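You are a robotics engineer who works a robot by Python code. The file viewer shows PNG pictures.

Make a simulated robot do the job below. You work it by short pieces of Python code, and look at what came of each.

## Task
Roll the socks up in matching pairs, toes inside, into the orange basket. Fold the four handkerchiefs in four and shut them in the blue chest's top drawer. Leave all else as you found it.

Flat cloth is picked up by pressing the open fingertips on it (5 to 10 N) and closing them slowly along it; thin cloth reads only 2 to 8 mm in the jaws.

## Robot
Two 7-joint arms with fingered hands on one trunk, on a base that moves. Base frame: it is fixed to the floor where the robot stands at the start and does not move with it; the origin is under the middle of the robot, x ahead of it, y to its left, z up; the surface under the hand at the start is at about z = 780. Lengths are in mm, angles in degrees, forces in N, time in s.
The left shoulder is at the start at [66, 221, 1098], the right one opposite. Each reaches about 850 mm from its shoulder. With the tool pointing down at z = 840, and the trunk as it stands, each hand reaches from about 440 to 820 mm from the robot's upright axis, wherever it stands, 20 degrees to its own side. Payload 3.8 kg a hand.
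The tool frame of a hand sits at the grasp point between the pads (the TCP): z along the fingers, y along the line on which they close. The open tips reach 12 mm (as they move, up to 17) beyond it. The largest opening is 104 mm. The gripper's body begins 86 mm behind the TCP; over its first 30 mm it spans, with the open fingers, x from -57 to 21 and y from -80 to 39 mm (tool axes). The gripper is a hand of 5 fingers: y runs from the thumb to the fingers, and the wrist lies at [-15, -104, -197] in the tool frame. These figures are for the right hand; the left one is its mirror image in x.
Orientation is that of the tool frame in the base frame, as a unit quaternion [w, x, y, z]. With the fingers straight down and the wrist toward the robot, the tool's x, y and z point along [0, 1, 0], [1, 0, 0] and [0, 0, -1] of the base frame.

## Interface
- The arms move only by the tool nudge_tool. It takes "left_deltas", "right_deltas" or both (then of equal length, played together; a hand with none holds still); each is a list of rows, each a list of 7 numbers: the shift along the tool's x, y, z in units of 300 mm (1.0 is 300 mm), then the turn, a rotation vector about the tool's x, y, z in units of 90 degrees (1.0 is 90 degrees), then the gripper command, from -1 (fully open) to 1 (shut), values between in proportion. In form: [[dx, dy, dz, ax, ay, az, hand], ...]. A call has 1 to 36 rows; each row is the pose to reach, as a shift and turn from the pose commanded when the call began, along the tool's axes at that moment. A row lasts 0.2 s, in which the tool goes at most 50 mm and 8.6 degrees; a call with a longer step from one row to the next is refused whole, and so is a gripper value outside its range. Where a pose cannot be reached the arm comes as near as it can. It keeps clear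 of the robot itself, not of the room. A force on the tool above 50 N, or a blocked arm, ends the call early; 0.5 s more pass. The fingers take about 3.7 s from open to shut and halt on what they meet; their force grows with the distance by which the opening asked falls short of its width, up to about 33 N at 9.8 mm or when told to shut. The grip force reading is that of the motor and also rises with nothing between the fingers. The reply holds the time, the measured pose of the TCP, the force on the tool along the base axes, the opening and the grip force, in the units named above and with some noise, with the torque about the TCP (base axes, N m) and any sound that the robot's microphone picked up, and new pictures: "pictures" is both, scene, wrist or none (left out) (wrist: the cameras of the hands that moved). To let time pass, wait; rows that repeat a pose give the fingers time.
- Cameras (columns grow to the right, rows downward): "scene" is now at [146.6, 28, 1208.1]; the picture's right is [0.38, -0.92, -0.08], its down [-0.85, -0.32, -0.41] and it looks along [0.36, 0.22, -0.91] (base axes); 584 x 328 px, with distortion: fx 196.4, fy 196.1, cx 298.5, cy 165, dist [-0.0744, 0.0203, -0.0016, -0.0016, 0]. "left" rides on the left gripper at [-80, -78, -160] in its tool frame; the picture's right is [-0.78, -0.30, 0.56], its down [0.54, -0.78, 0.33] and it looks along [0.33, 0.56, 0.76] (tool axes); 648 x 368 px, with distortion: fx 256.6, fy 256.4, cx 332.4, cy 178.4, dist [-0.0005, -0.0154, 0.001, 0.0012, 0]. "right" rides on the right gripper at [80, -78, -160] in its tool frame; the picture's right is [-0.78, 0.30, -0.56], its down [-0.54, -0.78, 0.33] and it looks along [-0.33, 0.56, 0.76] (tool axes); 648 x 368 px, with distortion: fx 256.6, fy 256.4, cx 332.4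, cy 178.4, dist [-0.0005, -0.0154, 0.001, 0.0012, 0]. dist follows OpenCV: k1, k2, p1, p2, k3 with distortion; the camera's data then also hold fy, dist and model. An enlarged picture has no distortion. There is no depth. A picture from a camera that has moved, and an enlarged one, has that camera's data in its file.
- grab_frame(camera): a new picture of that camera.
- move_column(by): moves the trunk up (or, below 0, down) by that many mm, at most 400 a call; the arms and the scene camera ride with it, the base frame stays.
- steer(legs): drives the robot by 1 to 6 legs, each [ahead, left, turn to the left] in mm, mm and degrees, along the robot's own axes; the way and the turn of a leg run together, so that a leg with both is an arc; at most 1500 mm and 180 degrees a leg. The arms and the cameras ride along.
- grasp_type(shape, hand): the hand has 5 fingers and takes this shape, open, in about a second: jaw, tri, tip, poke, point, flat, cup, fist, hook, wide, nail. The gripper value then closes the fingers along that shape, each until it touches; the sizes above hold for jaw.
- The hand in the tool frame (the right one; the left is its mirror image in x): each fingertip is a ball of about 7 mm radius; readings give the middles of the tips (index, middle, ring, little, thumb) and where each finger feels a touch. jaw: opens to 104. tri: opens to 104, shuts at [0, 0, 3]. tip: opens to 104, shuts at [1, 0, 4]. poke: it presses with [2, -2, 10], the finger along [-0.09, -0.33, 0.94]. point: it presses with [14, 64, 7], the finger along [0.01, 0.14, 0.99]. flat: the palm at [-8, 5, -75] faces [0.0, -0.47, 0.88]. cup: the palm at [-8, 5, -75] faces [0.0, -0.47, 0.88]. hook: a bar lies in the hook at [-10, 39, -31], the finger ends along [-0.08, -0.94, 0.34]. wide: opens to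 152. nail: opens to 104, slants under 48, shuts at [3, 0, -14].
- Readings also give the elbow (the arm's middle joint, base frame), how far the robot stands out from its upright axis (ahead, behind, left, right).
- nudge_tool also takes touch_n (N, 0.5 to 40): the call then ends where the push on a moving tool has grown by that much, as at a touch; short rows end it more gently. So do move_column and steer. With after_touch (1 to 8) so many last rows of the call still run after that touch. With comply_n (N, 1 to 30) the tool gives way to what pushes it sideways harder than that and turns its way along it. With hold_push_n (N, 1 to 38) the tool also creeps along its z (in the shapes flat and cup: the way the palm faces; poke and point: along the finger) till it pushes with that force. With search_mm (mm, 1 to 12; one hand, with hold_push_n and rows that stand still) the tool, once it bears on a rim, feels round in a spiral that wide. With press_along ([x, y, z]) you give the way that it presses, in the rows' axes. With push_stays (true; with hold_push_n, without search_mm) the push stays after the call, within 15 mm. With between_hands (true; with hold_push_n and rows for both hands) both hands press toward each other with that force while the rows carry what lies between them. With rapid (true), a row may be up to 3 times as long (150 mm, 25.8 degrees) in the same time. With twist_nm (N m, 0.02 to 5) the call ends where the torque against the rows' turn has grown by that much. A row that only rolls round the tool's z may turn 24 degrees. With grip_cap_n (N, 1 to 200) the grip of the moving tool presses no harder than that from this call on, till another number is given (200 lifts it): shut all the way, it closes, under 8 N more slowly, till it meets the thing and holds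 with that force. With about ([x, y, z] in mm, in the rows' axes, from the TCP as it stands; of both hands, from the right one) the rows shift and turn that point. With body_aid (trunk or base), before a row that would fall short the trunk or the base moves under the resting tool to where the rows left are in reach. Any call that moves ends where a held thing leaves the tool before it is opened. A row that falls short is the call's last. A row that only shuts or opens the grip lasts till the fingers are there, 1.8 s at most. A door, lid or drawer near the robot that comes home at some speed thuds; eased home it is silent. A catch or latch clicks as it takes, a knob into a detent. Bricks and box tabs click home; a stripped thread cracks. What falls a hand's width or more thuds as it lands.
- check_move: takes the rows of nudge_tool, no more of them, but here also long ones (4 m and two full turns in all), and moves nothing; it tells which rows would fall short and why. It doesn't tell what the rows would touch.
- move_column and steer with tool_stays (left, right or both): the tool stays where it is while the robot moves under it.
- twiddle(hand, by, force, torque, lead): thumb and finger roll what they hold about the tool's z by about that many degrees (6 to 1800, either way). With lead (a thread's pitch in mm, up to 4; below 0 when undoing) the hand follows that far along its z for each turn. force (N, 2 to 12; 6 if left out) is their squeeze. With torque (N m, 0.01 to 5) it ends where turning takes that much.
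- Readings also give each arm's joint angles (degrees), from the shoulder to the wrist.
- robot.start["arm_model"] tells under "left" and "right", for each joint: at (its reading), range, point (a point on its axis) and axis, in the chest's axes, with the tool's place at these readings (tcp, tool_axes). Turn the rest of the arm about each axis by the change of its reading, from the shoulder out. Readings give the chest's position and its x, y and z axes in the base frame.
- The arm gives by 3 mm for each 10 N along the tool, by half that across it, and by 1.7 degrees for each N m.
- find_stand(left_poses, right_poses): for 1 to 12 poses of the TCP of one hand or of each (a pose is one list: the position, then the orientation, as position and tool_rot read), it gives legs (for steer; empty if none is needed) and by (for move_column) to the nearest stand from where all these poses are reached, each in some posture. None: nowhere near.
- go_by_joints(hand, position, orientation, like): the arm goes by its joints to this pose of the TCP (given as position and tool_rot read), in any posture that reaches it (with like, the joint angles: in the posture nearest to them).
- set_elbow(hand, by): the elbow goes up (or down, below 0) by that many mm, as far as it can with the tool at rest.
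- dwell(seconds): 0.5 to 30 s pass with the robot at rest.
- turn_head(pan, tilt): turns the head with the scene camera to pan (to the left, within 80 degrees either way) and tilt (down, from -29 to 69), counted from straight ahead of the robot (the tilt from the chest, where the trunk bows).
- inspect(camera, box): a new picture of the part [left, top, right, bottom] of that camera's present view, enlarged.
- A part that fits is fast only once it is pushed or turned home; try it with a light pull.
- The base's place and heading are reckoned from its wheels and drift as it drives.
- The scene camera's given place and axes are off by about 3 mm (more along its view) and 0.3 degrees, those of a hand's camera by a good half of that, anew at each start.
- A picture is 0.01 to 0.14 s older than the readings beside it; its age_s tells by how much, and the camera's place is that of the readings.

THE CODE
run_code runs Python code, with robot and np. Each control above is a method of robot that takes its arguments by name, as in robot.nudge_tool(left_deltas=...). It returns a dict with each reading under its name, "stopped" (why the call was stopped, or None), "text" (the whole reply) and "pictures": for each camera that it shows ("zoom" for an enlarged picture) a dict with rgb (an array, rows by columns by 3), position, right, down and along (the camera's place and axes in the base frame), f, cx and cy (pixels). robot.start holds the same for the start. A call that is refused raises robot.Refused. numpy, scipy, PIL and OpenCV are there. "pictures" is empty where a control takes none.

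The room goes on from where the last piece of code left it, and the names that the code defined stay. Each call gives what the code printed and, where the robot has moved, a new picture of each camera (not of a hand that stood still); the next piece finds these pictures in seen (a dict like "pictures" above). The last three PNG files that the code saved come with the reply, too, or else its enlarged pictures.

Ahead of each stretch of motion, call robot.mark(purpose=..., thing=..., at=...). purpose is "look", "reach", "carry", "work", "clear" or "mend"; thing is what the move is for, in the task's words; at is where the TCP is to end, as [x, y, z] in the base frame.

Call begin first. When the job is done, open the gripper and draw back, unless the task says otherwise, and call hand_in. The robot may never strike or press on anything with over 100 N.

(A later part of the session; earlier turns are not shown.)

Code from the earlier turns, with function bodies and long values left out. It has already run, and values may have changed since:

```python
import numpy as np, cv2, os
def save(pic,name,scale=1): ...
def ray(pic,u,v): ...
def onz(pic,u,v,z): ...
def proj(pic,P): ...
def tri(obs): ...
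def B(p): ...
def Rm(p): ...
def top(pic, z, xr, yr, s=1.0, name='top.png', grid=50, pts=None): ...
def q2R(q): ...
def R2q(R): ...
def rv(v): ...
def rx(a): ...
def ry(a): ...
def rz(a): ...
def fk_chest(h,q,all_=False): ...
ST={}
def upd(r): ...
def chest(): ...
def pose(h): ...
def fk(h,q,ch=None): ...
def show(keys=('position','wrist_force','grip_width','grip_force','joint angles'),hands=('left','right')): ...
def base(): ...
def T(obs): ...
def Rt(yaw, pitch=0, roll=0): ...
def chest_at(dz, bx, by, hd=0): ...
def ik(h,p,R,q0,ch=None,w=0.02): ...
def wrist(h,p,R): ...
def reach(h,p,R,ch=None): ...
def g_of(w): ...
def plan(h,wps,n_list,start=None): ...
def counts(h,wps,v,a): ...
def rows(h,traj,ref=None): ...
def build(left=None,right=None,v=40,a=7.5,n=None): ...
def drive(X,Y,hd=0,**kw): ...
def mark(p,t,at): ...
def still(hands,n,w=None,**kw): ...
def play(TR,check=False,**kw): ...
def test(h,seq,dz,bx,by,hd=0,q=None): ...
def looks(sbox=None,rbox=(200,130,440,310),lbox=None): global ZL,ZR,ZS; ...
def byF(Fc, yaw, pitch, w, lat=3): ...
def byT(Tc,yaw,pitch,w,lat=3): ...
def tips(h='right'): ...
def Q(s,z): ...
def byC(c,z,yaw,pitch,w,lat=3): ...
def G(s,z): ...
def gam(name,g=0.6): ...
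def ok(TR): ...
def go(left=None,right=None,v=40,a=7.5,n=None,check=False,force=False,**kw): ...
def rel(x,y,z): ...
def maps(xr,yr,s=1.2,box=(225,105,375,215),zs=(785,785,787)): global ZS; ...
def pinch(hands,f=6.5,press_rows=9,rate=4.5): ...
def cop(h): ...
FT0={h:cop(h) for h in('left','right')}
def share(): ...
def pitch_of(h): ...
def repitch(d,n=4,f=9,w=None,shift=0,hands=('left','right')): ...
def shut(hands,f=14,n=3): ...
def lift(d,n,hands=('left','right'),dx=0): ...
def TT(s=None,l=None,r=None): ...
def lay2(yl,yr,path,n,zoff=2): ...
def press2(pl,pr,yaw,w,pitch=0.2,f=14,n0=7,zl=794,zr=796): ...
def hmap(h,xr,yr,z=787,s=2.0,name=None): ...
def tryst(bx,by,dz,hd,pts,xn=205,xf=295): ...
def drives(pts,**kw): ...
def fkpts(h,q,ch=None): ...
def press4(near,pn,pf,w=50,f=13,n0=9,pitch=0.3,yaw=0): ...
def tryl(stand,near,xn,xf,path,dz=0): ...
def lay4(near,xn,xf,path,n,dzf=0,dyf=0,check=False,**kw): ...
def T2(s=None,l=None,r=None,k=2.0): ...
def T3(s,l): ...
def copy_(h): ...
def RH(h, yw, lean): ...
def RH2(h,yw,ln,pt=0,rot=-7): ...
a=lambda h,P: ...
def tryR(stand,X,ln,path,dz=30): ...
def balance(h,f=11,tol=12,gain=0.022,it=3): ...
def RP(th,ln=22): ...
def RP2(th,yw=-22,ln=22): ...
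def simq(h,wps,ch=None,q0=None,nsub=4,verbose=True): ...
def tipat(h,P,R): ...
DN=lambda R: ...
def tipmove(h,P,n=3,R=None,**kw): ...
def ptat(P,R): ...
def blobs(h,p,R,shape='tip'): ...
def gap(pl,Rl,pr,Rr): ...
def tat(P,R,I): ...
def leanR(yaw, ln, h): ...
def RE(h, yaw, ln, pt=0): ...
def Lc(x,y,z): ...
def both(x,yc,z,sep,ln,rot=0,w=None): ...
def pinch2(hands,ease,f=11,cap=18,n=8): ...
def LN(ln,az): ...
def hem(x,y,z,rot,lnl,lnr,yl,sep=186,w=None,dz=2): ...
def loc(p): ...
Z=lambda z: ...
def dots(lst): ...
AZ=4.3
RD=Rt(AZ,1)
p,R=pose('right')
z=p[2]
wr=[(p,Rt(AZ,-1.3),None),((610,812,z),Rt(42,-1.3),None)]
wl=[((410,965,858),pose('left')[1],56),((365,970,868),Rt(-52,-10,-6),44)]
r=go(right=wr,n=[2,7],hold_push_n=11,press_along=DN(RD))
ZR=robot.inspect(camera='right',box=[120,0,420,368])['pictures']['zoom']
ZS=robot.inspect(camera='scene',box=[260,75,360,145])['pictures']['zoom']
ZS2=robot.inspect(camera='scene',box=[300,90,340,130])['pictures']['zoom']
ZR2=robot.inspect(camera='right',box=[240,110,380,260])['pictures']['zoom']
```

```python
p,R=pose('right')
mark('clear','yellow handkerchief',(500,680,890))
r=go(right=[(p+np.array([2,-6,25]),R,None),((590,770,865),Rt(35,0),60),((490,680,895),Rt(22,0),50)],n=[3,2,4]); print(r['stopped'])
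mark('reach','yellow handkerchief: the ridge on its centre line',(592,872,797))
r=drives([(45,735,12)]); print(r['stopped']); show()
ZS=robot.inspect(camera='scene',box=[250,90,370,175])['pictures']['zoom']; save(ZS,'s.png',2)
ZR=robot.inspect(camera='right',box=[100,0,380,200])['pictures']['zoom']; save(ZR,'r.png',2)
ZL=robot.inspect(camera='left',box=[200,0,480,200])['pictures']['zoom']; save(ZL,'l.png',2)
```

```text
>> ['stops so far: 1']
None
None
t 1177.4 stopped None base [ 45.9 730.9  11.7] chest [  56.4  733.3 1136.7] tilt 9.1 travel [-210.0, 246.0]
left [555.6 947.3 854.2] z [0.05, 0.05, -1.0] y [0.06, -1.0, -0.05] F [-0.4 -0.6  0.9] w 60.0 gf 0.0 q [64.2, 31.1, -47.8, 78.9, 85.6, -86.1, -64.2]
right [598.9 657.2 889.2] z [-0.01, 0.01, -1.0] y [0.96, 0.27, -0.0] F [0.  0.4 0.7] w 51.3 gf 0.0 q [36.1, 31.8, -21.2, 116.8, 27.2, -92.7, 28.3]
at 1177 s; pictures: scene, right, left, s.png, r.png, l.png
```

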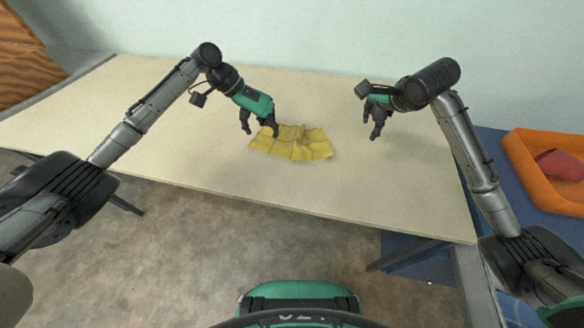

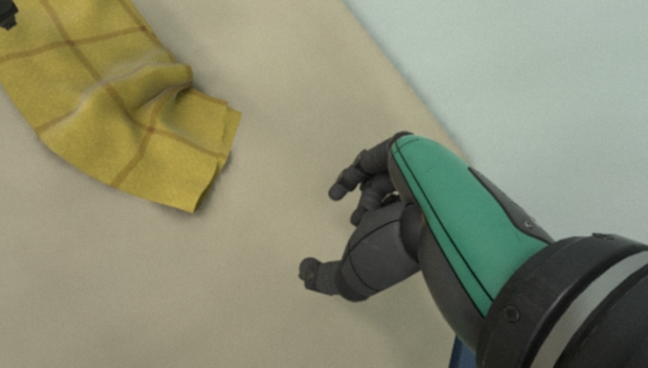

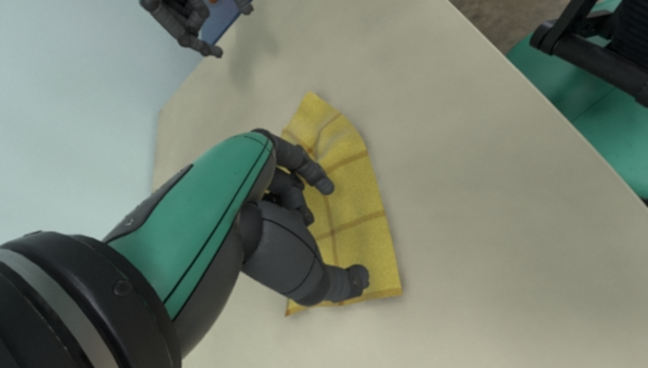

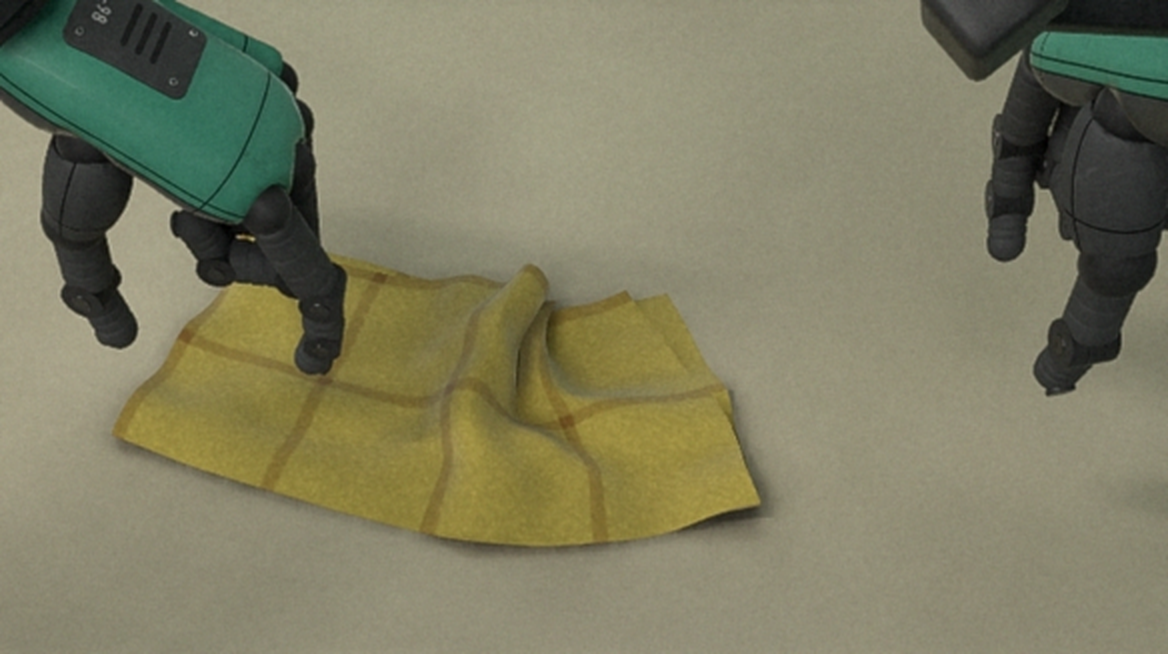

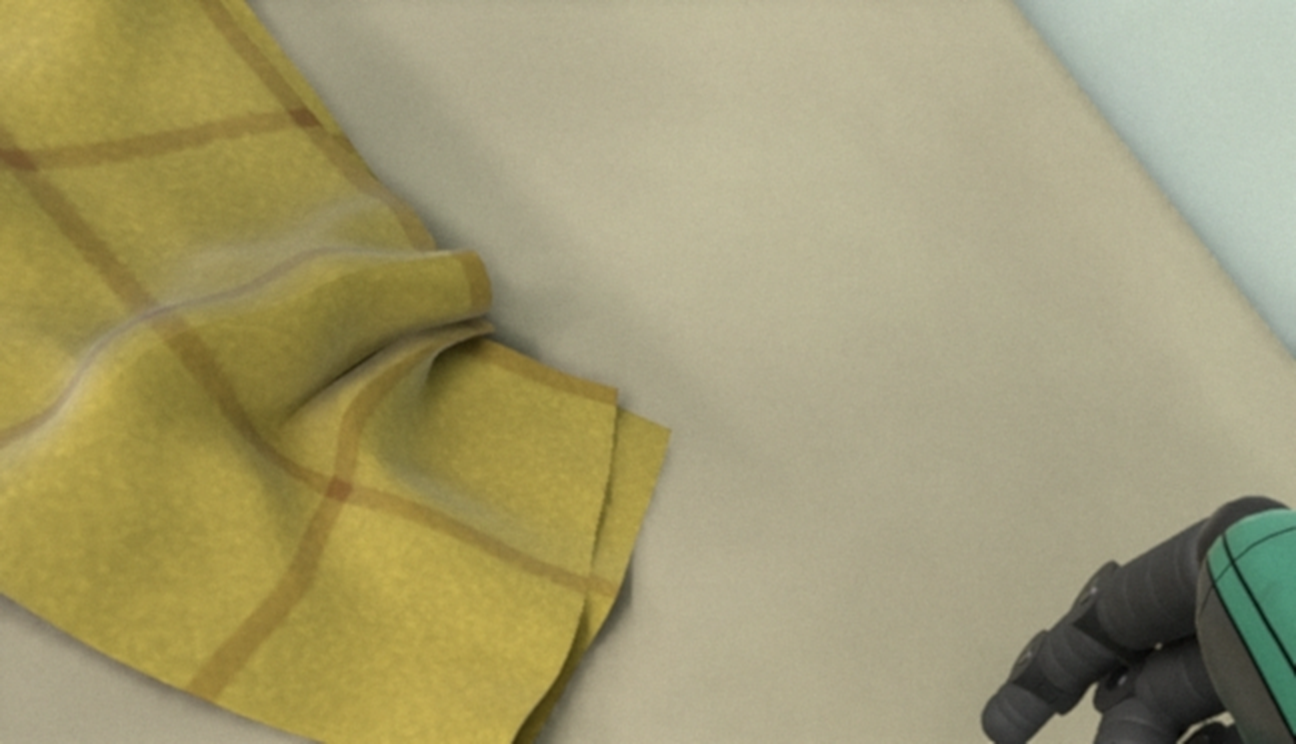

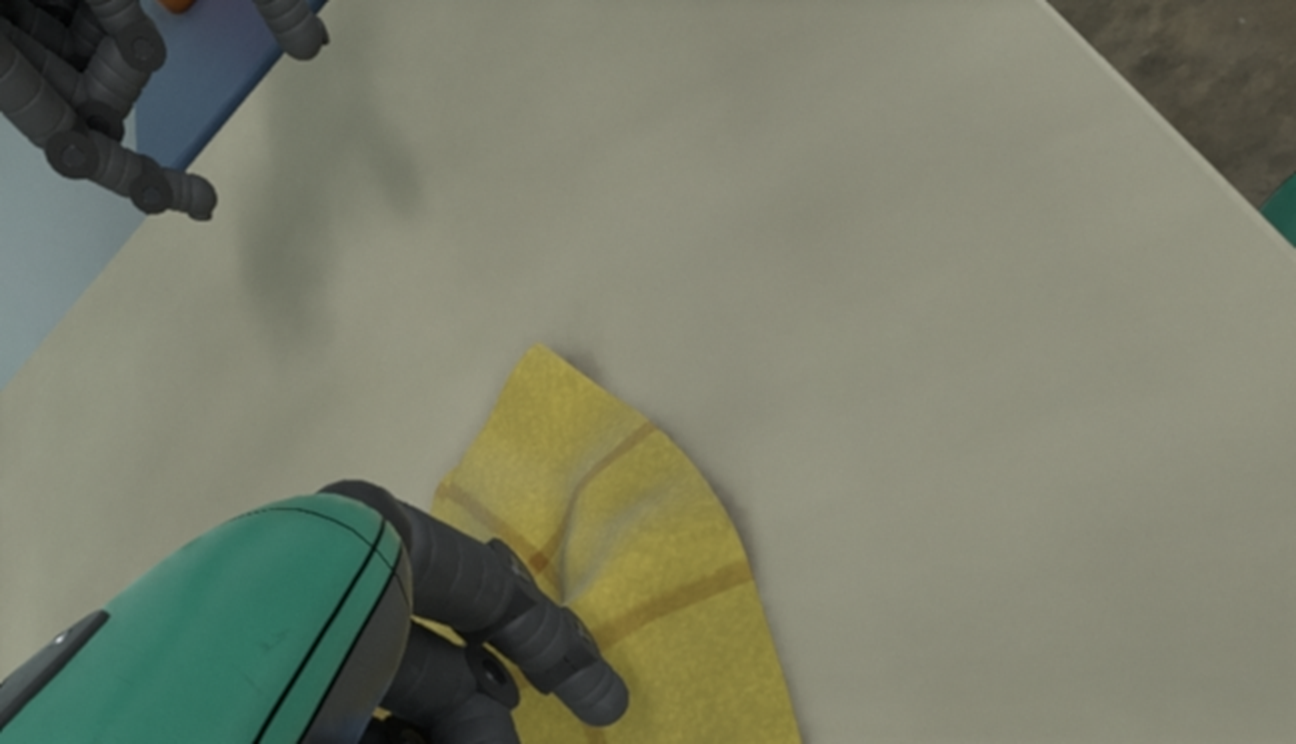

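```python
for nm,s_,r_,l_ in [('cross2',(455,388),(153,316),None),('crest',(474,383),(172,330),None),('cross1',(322,381),(15,158),None),('cross3',(567,422),(341,489),(540,563)),('fold2',(429,533),None,(750,573)),('fold3',(600,541),(201,697),(650,426)),('hem1',(381,277),(303,118),None),('hemcrest',(533,266),(472,256),None),('cornerFR',(760,504),None,(541,345)),('cornerHRtop',(627,293),(617,390),None),('cornerHRbot',(667,295),(670,431),None),('valR',(520,417),(275,455),None),('valL',(415,403),(95,250),None)]:
    print(nm,T2(s=s_,r=r_,l=l_))
top(ZS,790,(510,720),(720,1030),3.4,'a.png',20)
```

```text
cross2 ([587.0, 861.0, 814.0], [1.1, 1.1])
crest ([585.0, 853.0, 821.0], [1.1, 1.1])
cross1 ([600.0, 922.0, 791.0], [0.7, 0.7])
cross3 ([597.0, 817.0, 793.0], [1.8, 0.8, 1.4])
fold2 ([535.0, 860.0, 782.0], [0.3, 0.3])
fold3 ([543.0, 793.0, 787.0], [1.4, 1.7, 1.6])
hem1 ([665.0, 913.0, 794.0], [0.7, 0.7])
hemcrest ([653.0, 841.0, 825.0], [1.1, 1.1])
cornerFR ([569.0, 732.0, 793.0], [0.1, 0.1])
cornerHRtop ([675.0, 803.0, 797.0], [1.6, 1.6])
cornerHRbot ([682.0, 786.0, 792.0], [1.4, 1.4])
valR ([591.0, 833.0, 796.0], [1.5, 1.5])
valL ([589.0, 880.0, 805.0], [5.6, 5.6])
at 1177 s; pictures: a.png
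```

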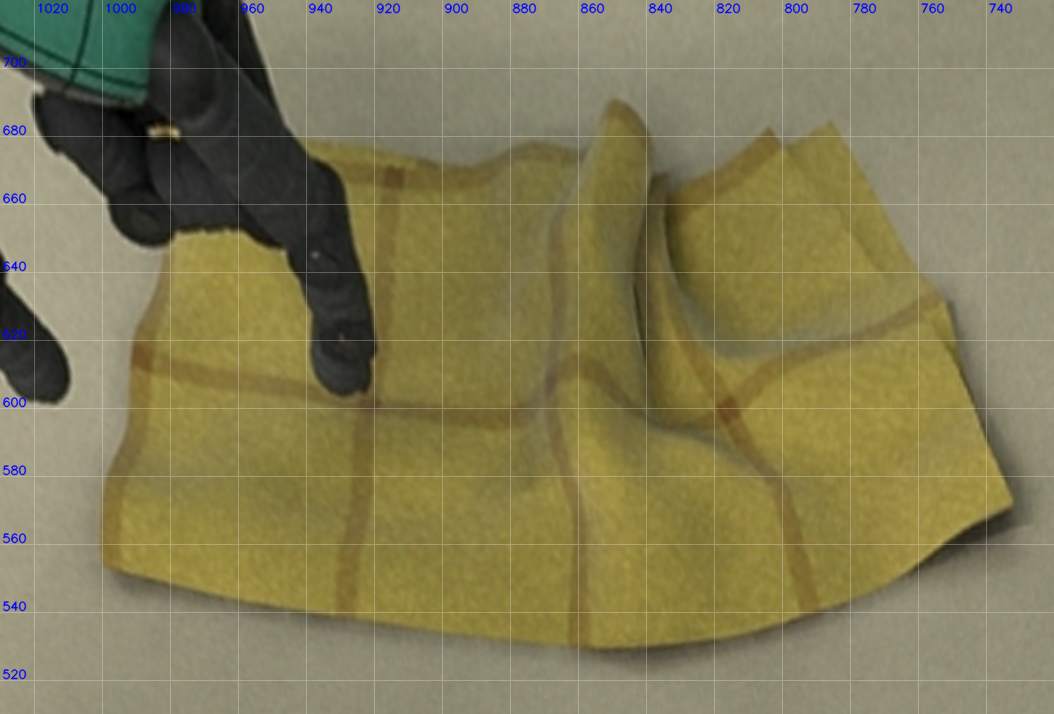

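```python
RLq=RH2('left',90,0,-0.5,-3)
wl=[((590,880,852),RLq,54),((597,866,826),RLq,52)]
simq('left',wl+[((597,866,797),RLq)])
print(gap(np.array([597,866,797.]),RLq,*pose('right')))
r=go(left=wl,n=[4,2]); print(r['stopped'],tips('left')[[0,4]].round(1),ST['left_grip_width'])
FT0['left']=cop('left')
ZS=robot.inspect(camera='scene',box=[250,90,370,175])['pictures']['zoom']
ZR=robot.inspect(camera='right',box=[20,0,300,200])['pictures']['zoom']
ZL=robot.inspect(camera='left',box=[230,130,450,330])['pictures']['zoom']
dots((('left',ZL,789,'l.png'),('left',ZR,789,'r.png'),('left',ZS,789,'s.png')))
```

```text
left [590. 880. 852.] err 0.0 0.0 q [ 71.  16. -51.  60.  87. -88. -72.] elbow [ 294. 1069. 1012.] wrist [ 611.  985. 1048.]
left [597. 866. 826.] err 0.0 0.0 q [ 70.  13. -52.  55.  86. -86. -74.] elbow [ 299. 1053. 1008.] wrist [ 618.  971. 1022.]
left [597. 866. 797.] err 0.0 0.0 q [ 69.  12. -53.  52.  85. -83. -77.] elbow [ 297. 1046. 1000.] wrist [618. 971. 993.]
[(np.float64(142.0), 7, 10), (np.float64(144.0), 9, 10), (np.float64(146.0), 7, 9), (np.float64(151.0), 10, 10)]
  >> ['stops so far: 1']
None [[596.3 833.1 820.3]
 [599.8 899.8 821.6]] 52.2
at 1179 s; pictures: scene, left, l.png, r.png, s.png
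```

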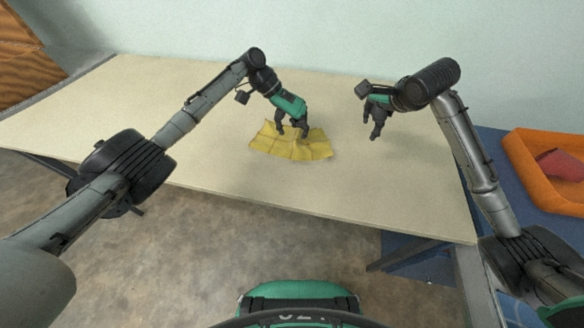

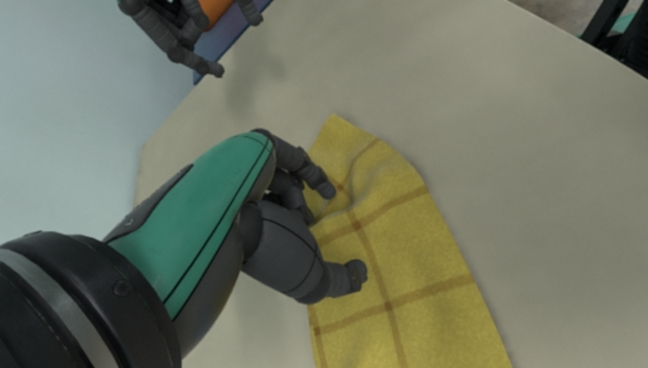

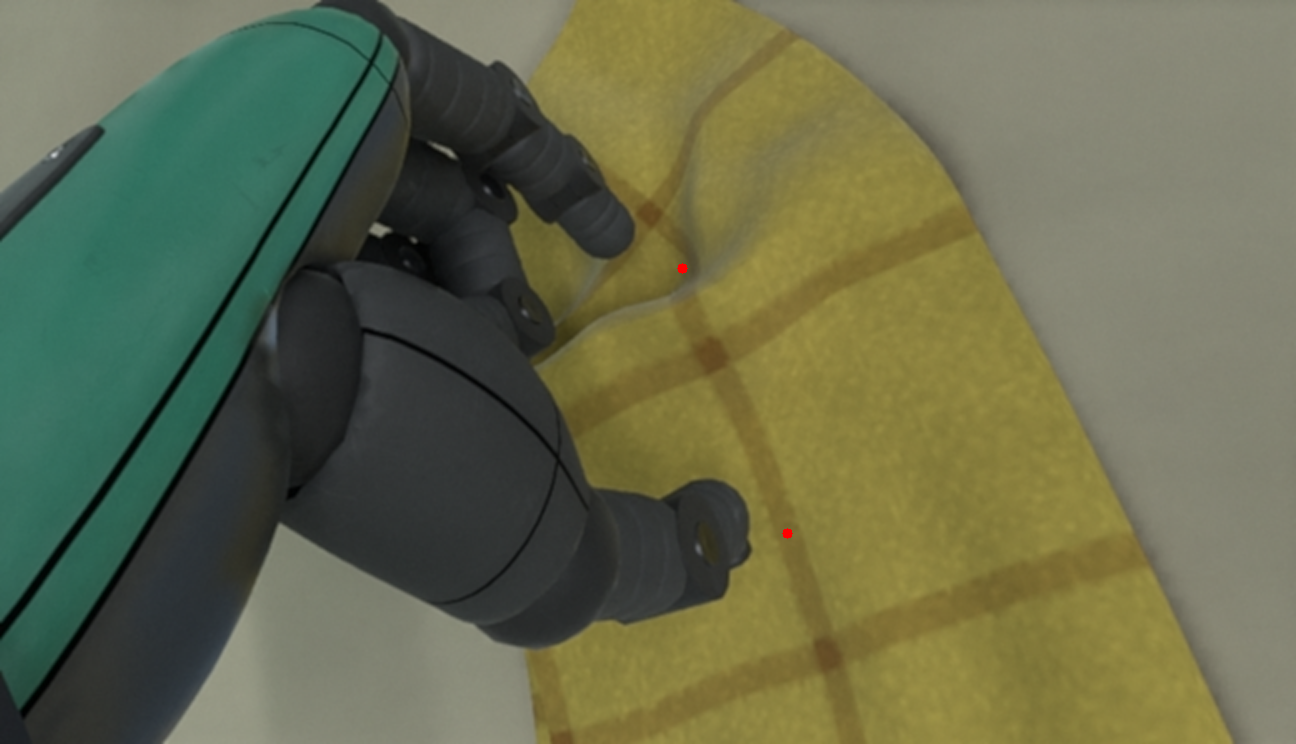

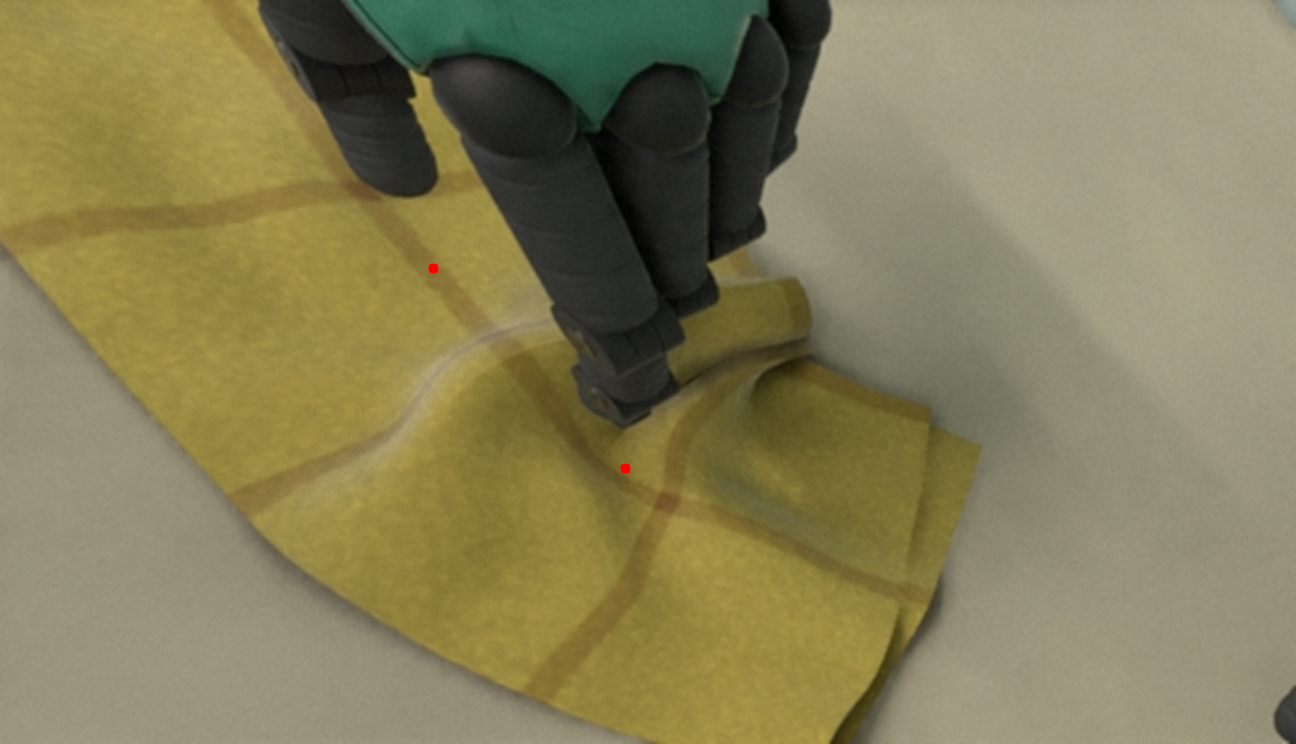

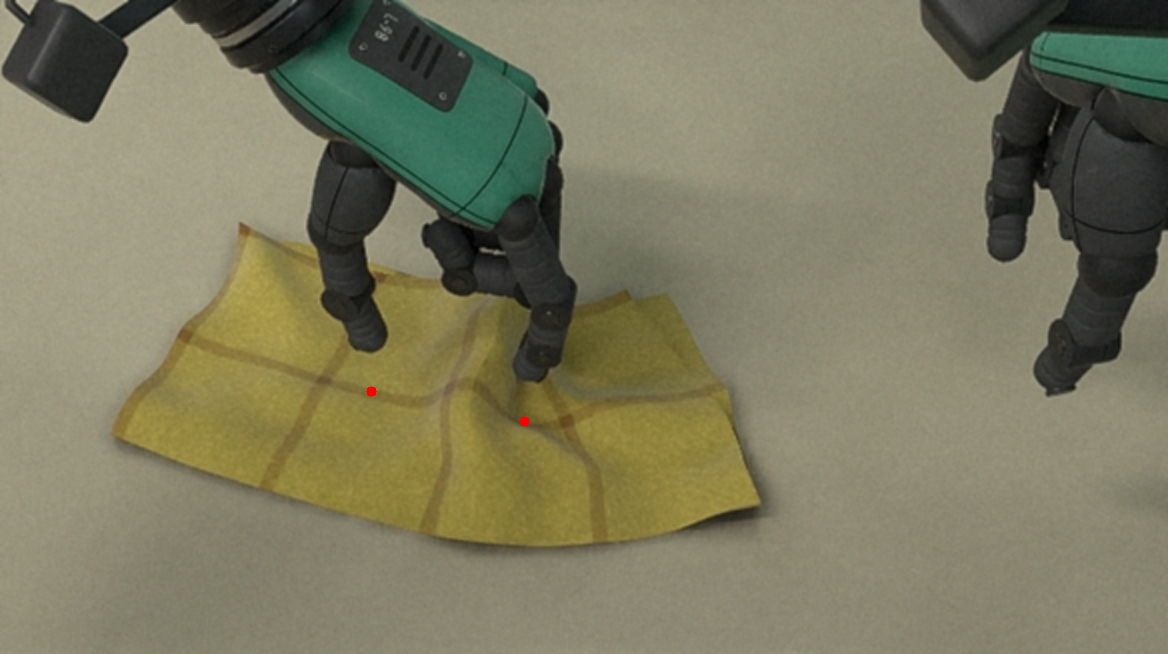

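```python
r=go(left=[((594,867,797),RLq,None)],n=[3]); print(r['stopped'],np.round(copy_('left'),1))
r=still(['left'],4,hold_push_n=12,press_along=DN(RLq)); print(r['stopped'],np.round(copy_('left'),1),tips('left')[[0,4]].round(1),ST['left_grip_width'])
ZS=robot.inspect(camera='scene',box=[265,105,345,165])['pictures']['zoom']; save(ZS,'s.png',2)
ZL=robot.inspect(camera='left',box=[230,130,450,330])['pictures']['zoom']; save(ZL,'l.png',2)
```

```text
>> ['stops so far: 1']
None [-0.1 43.9]
  >> ['stops so far: 1']
None [ 11.1 -13.3] [[592.5 832.9 790.7]
 [596.6 900.9 791.1]] 52.5
at 1181 s; pictures: scene, left, s.png, l.png
```

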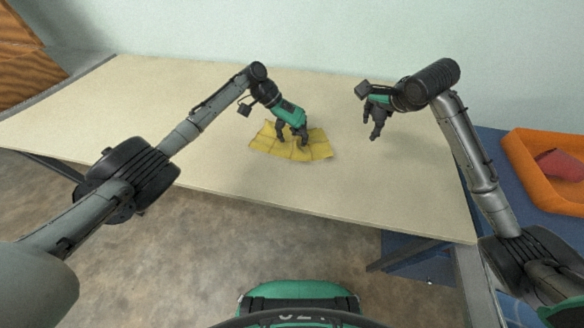

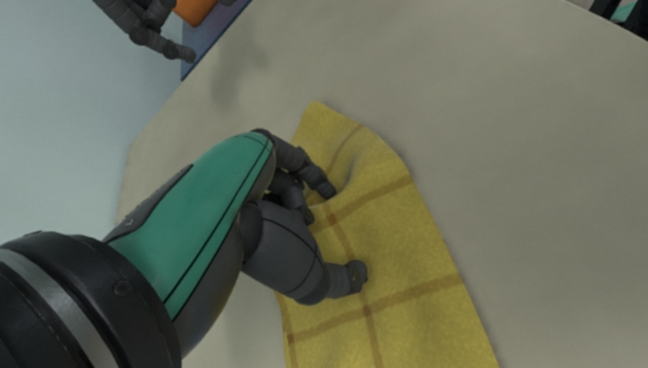

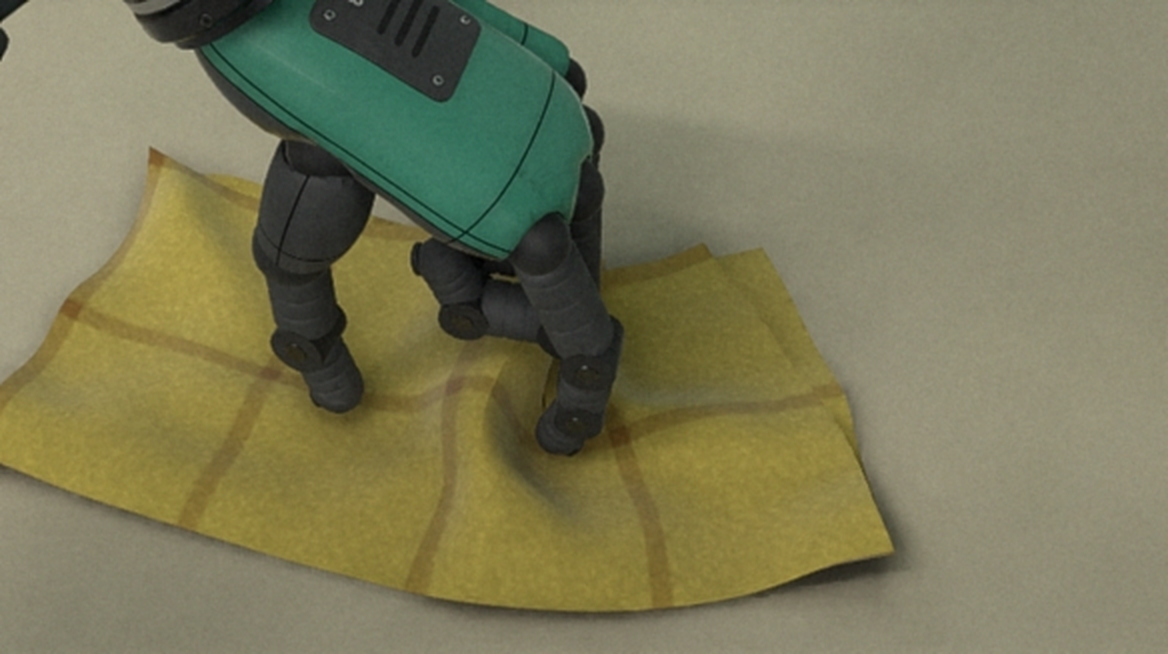

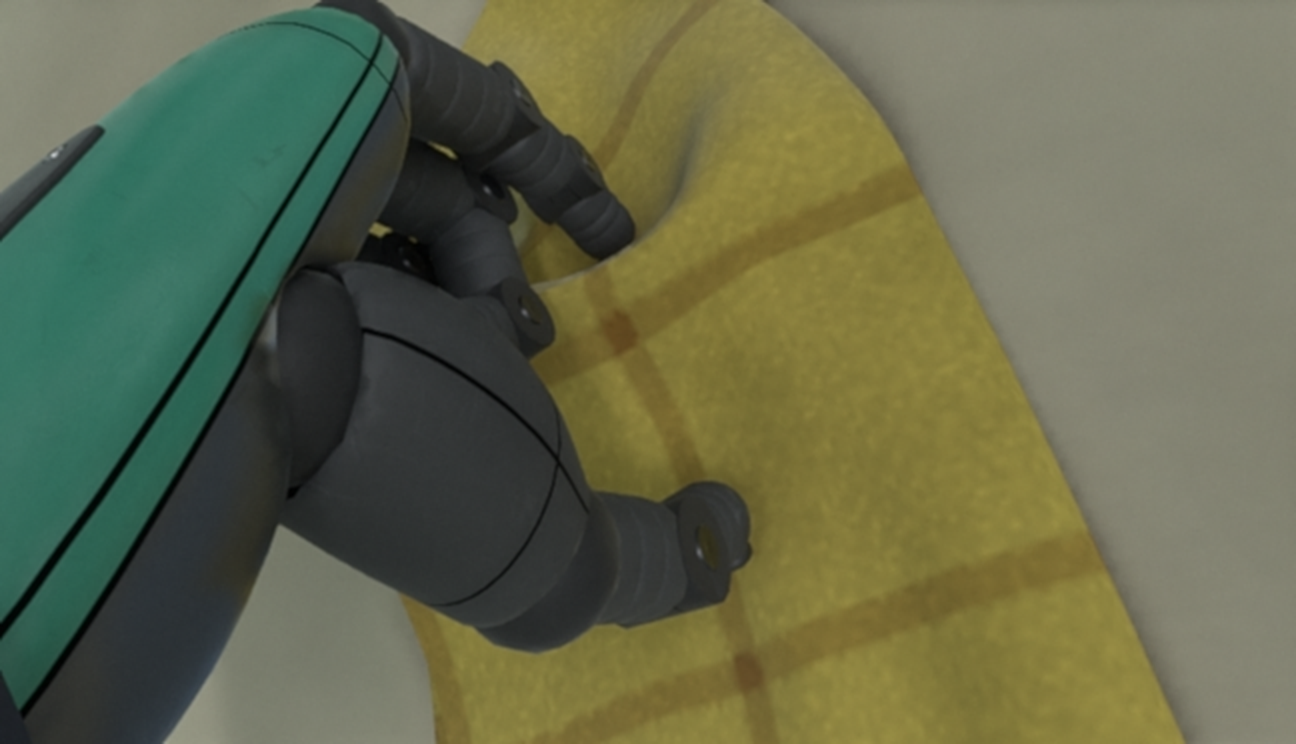

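```python
mark('work','yellow handkerchief: pinch up the second fold',pose('left')[0])
r=still(['left'],6,w=18,hold_push_n=12,press_along=DN(RLq),grip_cap_n=20); print(r['stopped'],np.round(copy_('left'),1),tips('left')[[0,4]].round(1),ST['left_grip_width'],ST['left_grip_force'])
ZS=robot.inspect(camera='scene',box=[265,105,345,165])['pictures']['zoom']; save(ZS,'s.png',2)
ZL=robot.inspect(camera='left',box=[230,130,450,330])['pictures']['zoom']; save(ZL,'l.png',2)
ZR=robot.inspect(camera='right',box=[20,0,300,200])['pictures']['zoom']; save(ZR,'r.png',2)
```

```text
>> ['stops so far: 1']
None [13.8  3.7] [[591.  857.9 790.5]
 [594.1 874.5 791.4]] 14.3 1.5
at 1185 s; pictures: scene, left, s.png, l.png, r.png
```

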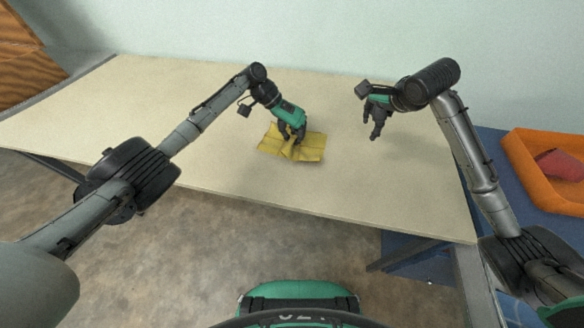

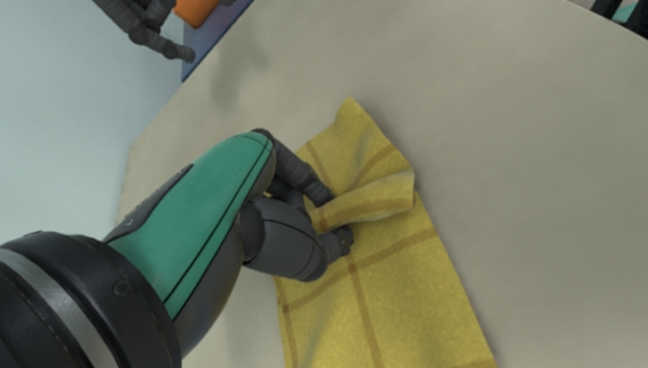

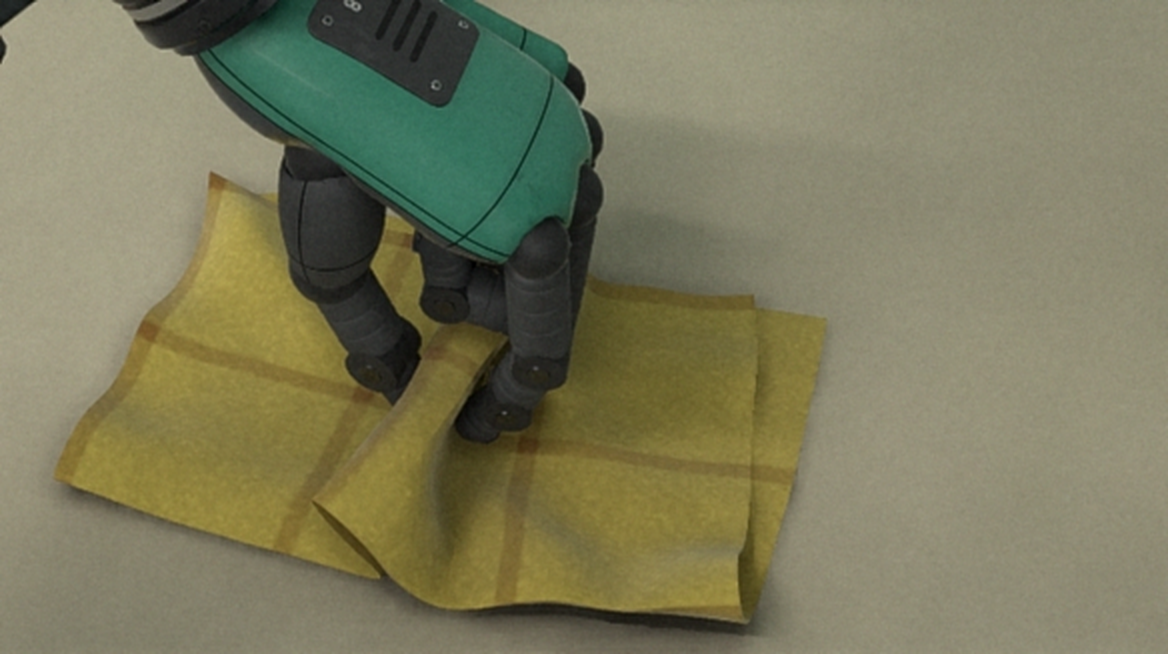

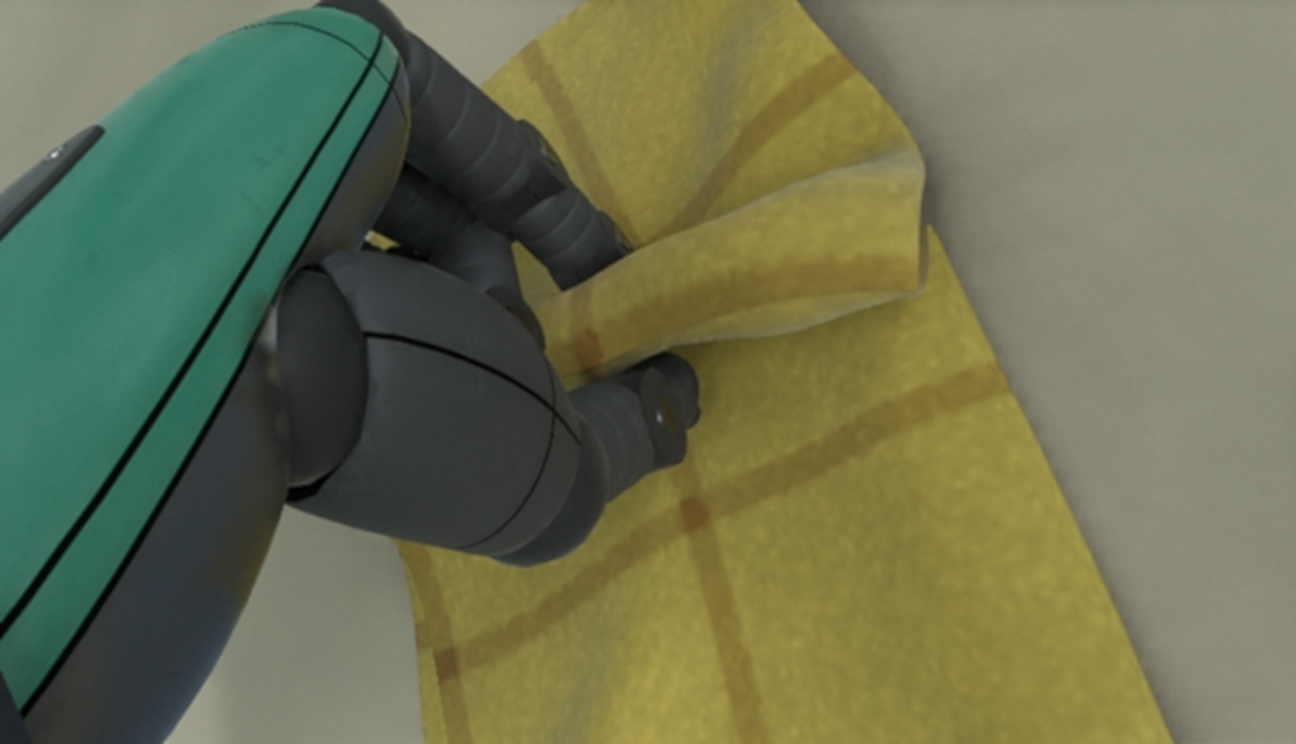

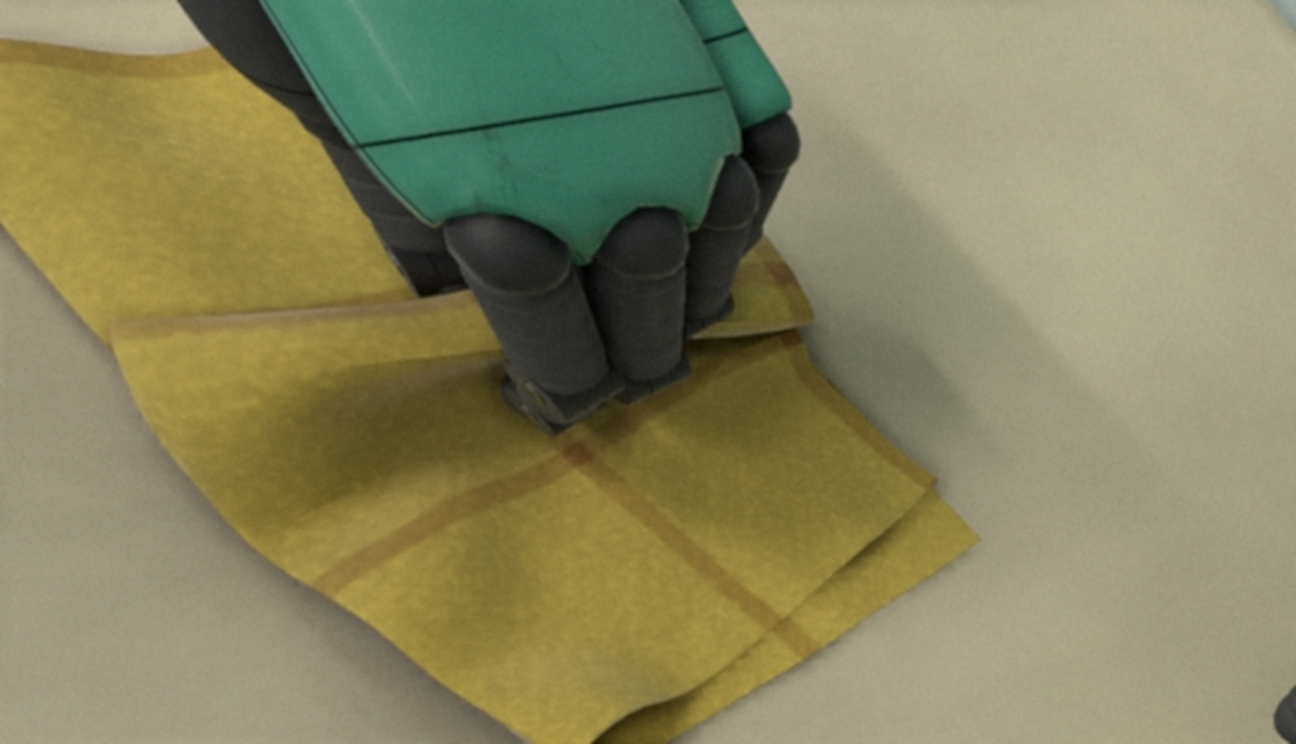

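```python
p,R=pose('left')
r=play({'left':[(p,R,1.0)]*2},hold_push_n=8,press_along=DN(RLq),grip_cap_n=20); print(r['stopped'],ST['left_grip_width'],ST['left_grip_force'],tips('left')[[0,4]].round(1))
if not r['stopped'] and ST['left_grip_force']>8:
    mark('carry','yellow handkerchief: lift it by the second fold',(570,870,930))
    p,R=pose('left')
    r=go(left=[(p+Z(65),RLq,0)],n=[5]); print(r['stopped'],ST['left_grip_width'],ST['left_grip_force'])
ZS=robot.inspect(camera='scene',box=[250,90,360,170])['pictures']['zoom']; save(ZS,'s.png',2)
ZL=robot.inspect(camera='left',box=[230,110,490,360])['pictures']['zoom']; save(ZL,'l.png',2)
ZR=robot.inspect(camera='right',box=[0,0,300,200])['pictures']['zoom']; save(ZR,'r.png',2)
```

```text
>> ['stops so far: 1']
None 10.6 20.4 [[592.1 858.1 791. ]
 [593.5 873.5 792.2]]
  >> ['stops so far: 1']
None 7.6 20.5
at 1188 s; pictures: scene, left, s.png, l.png, r.png
```

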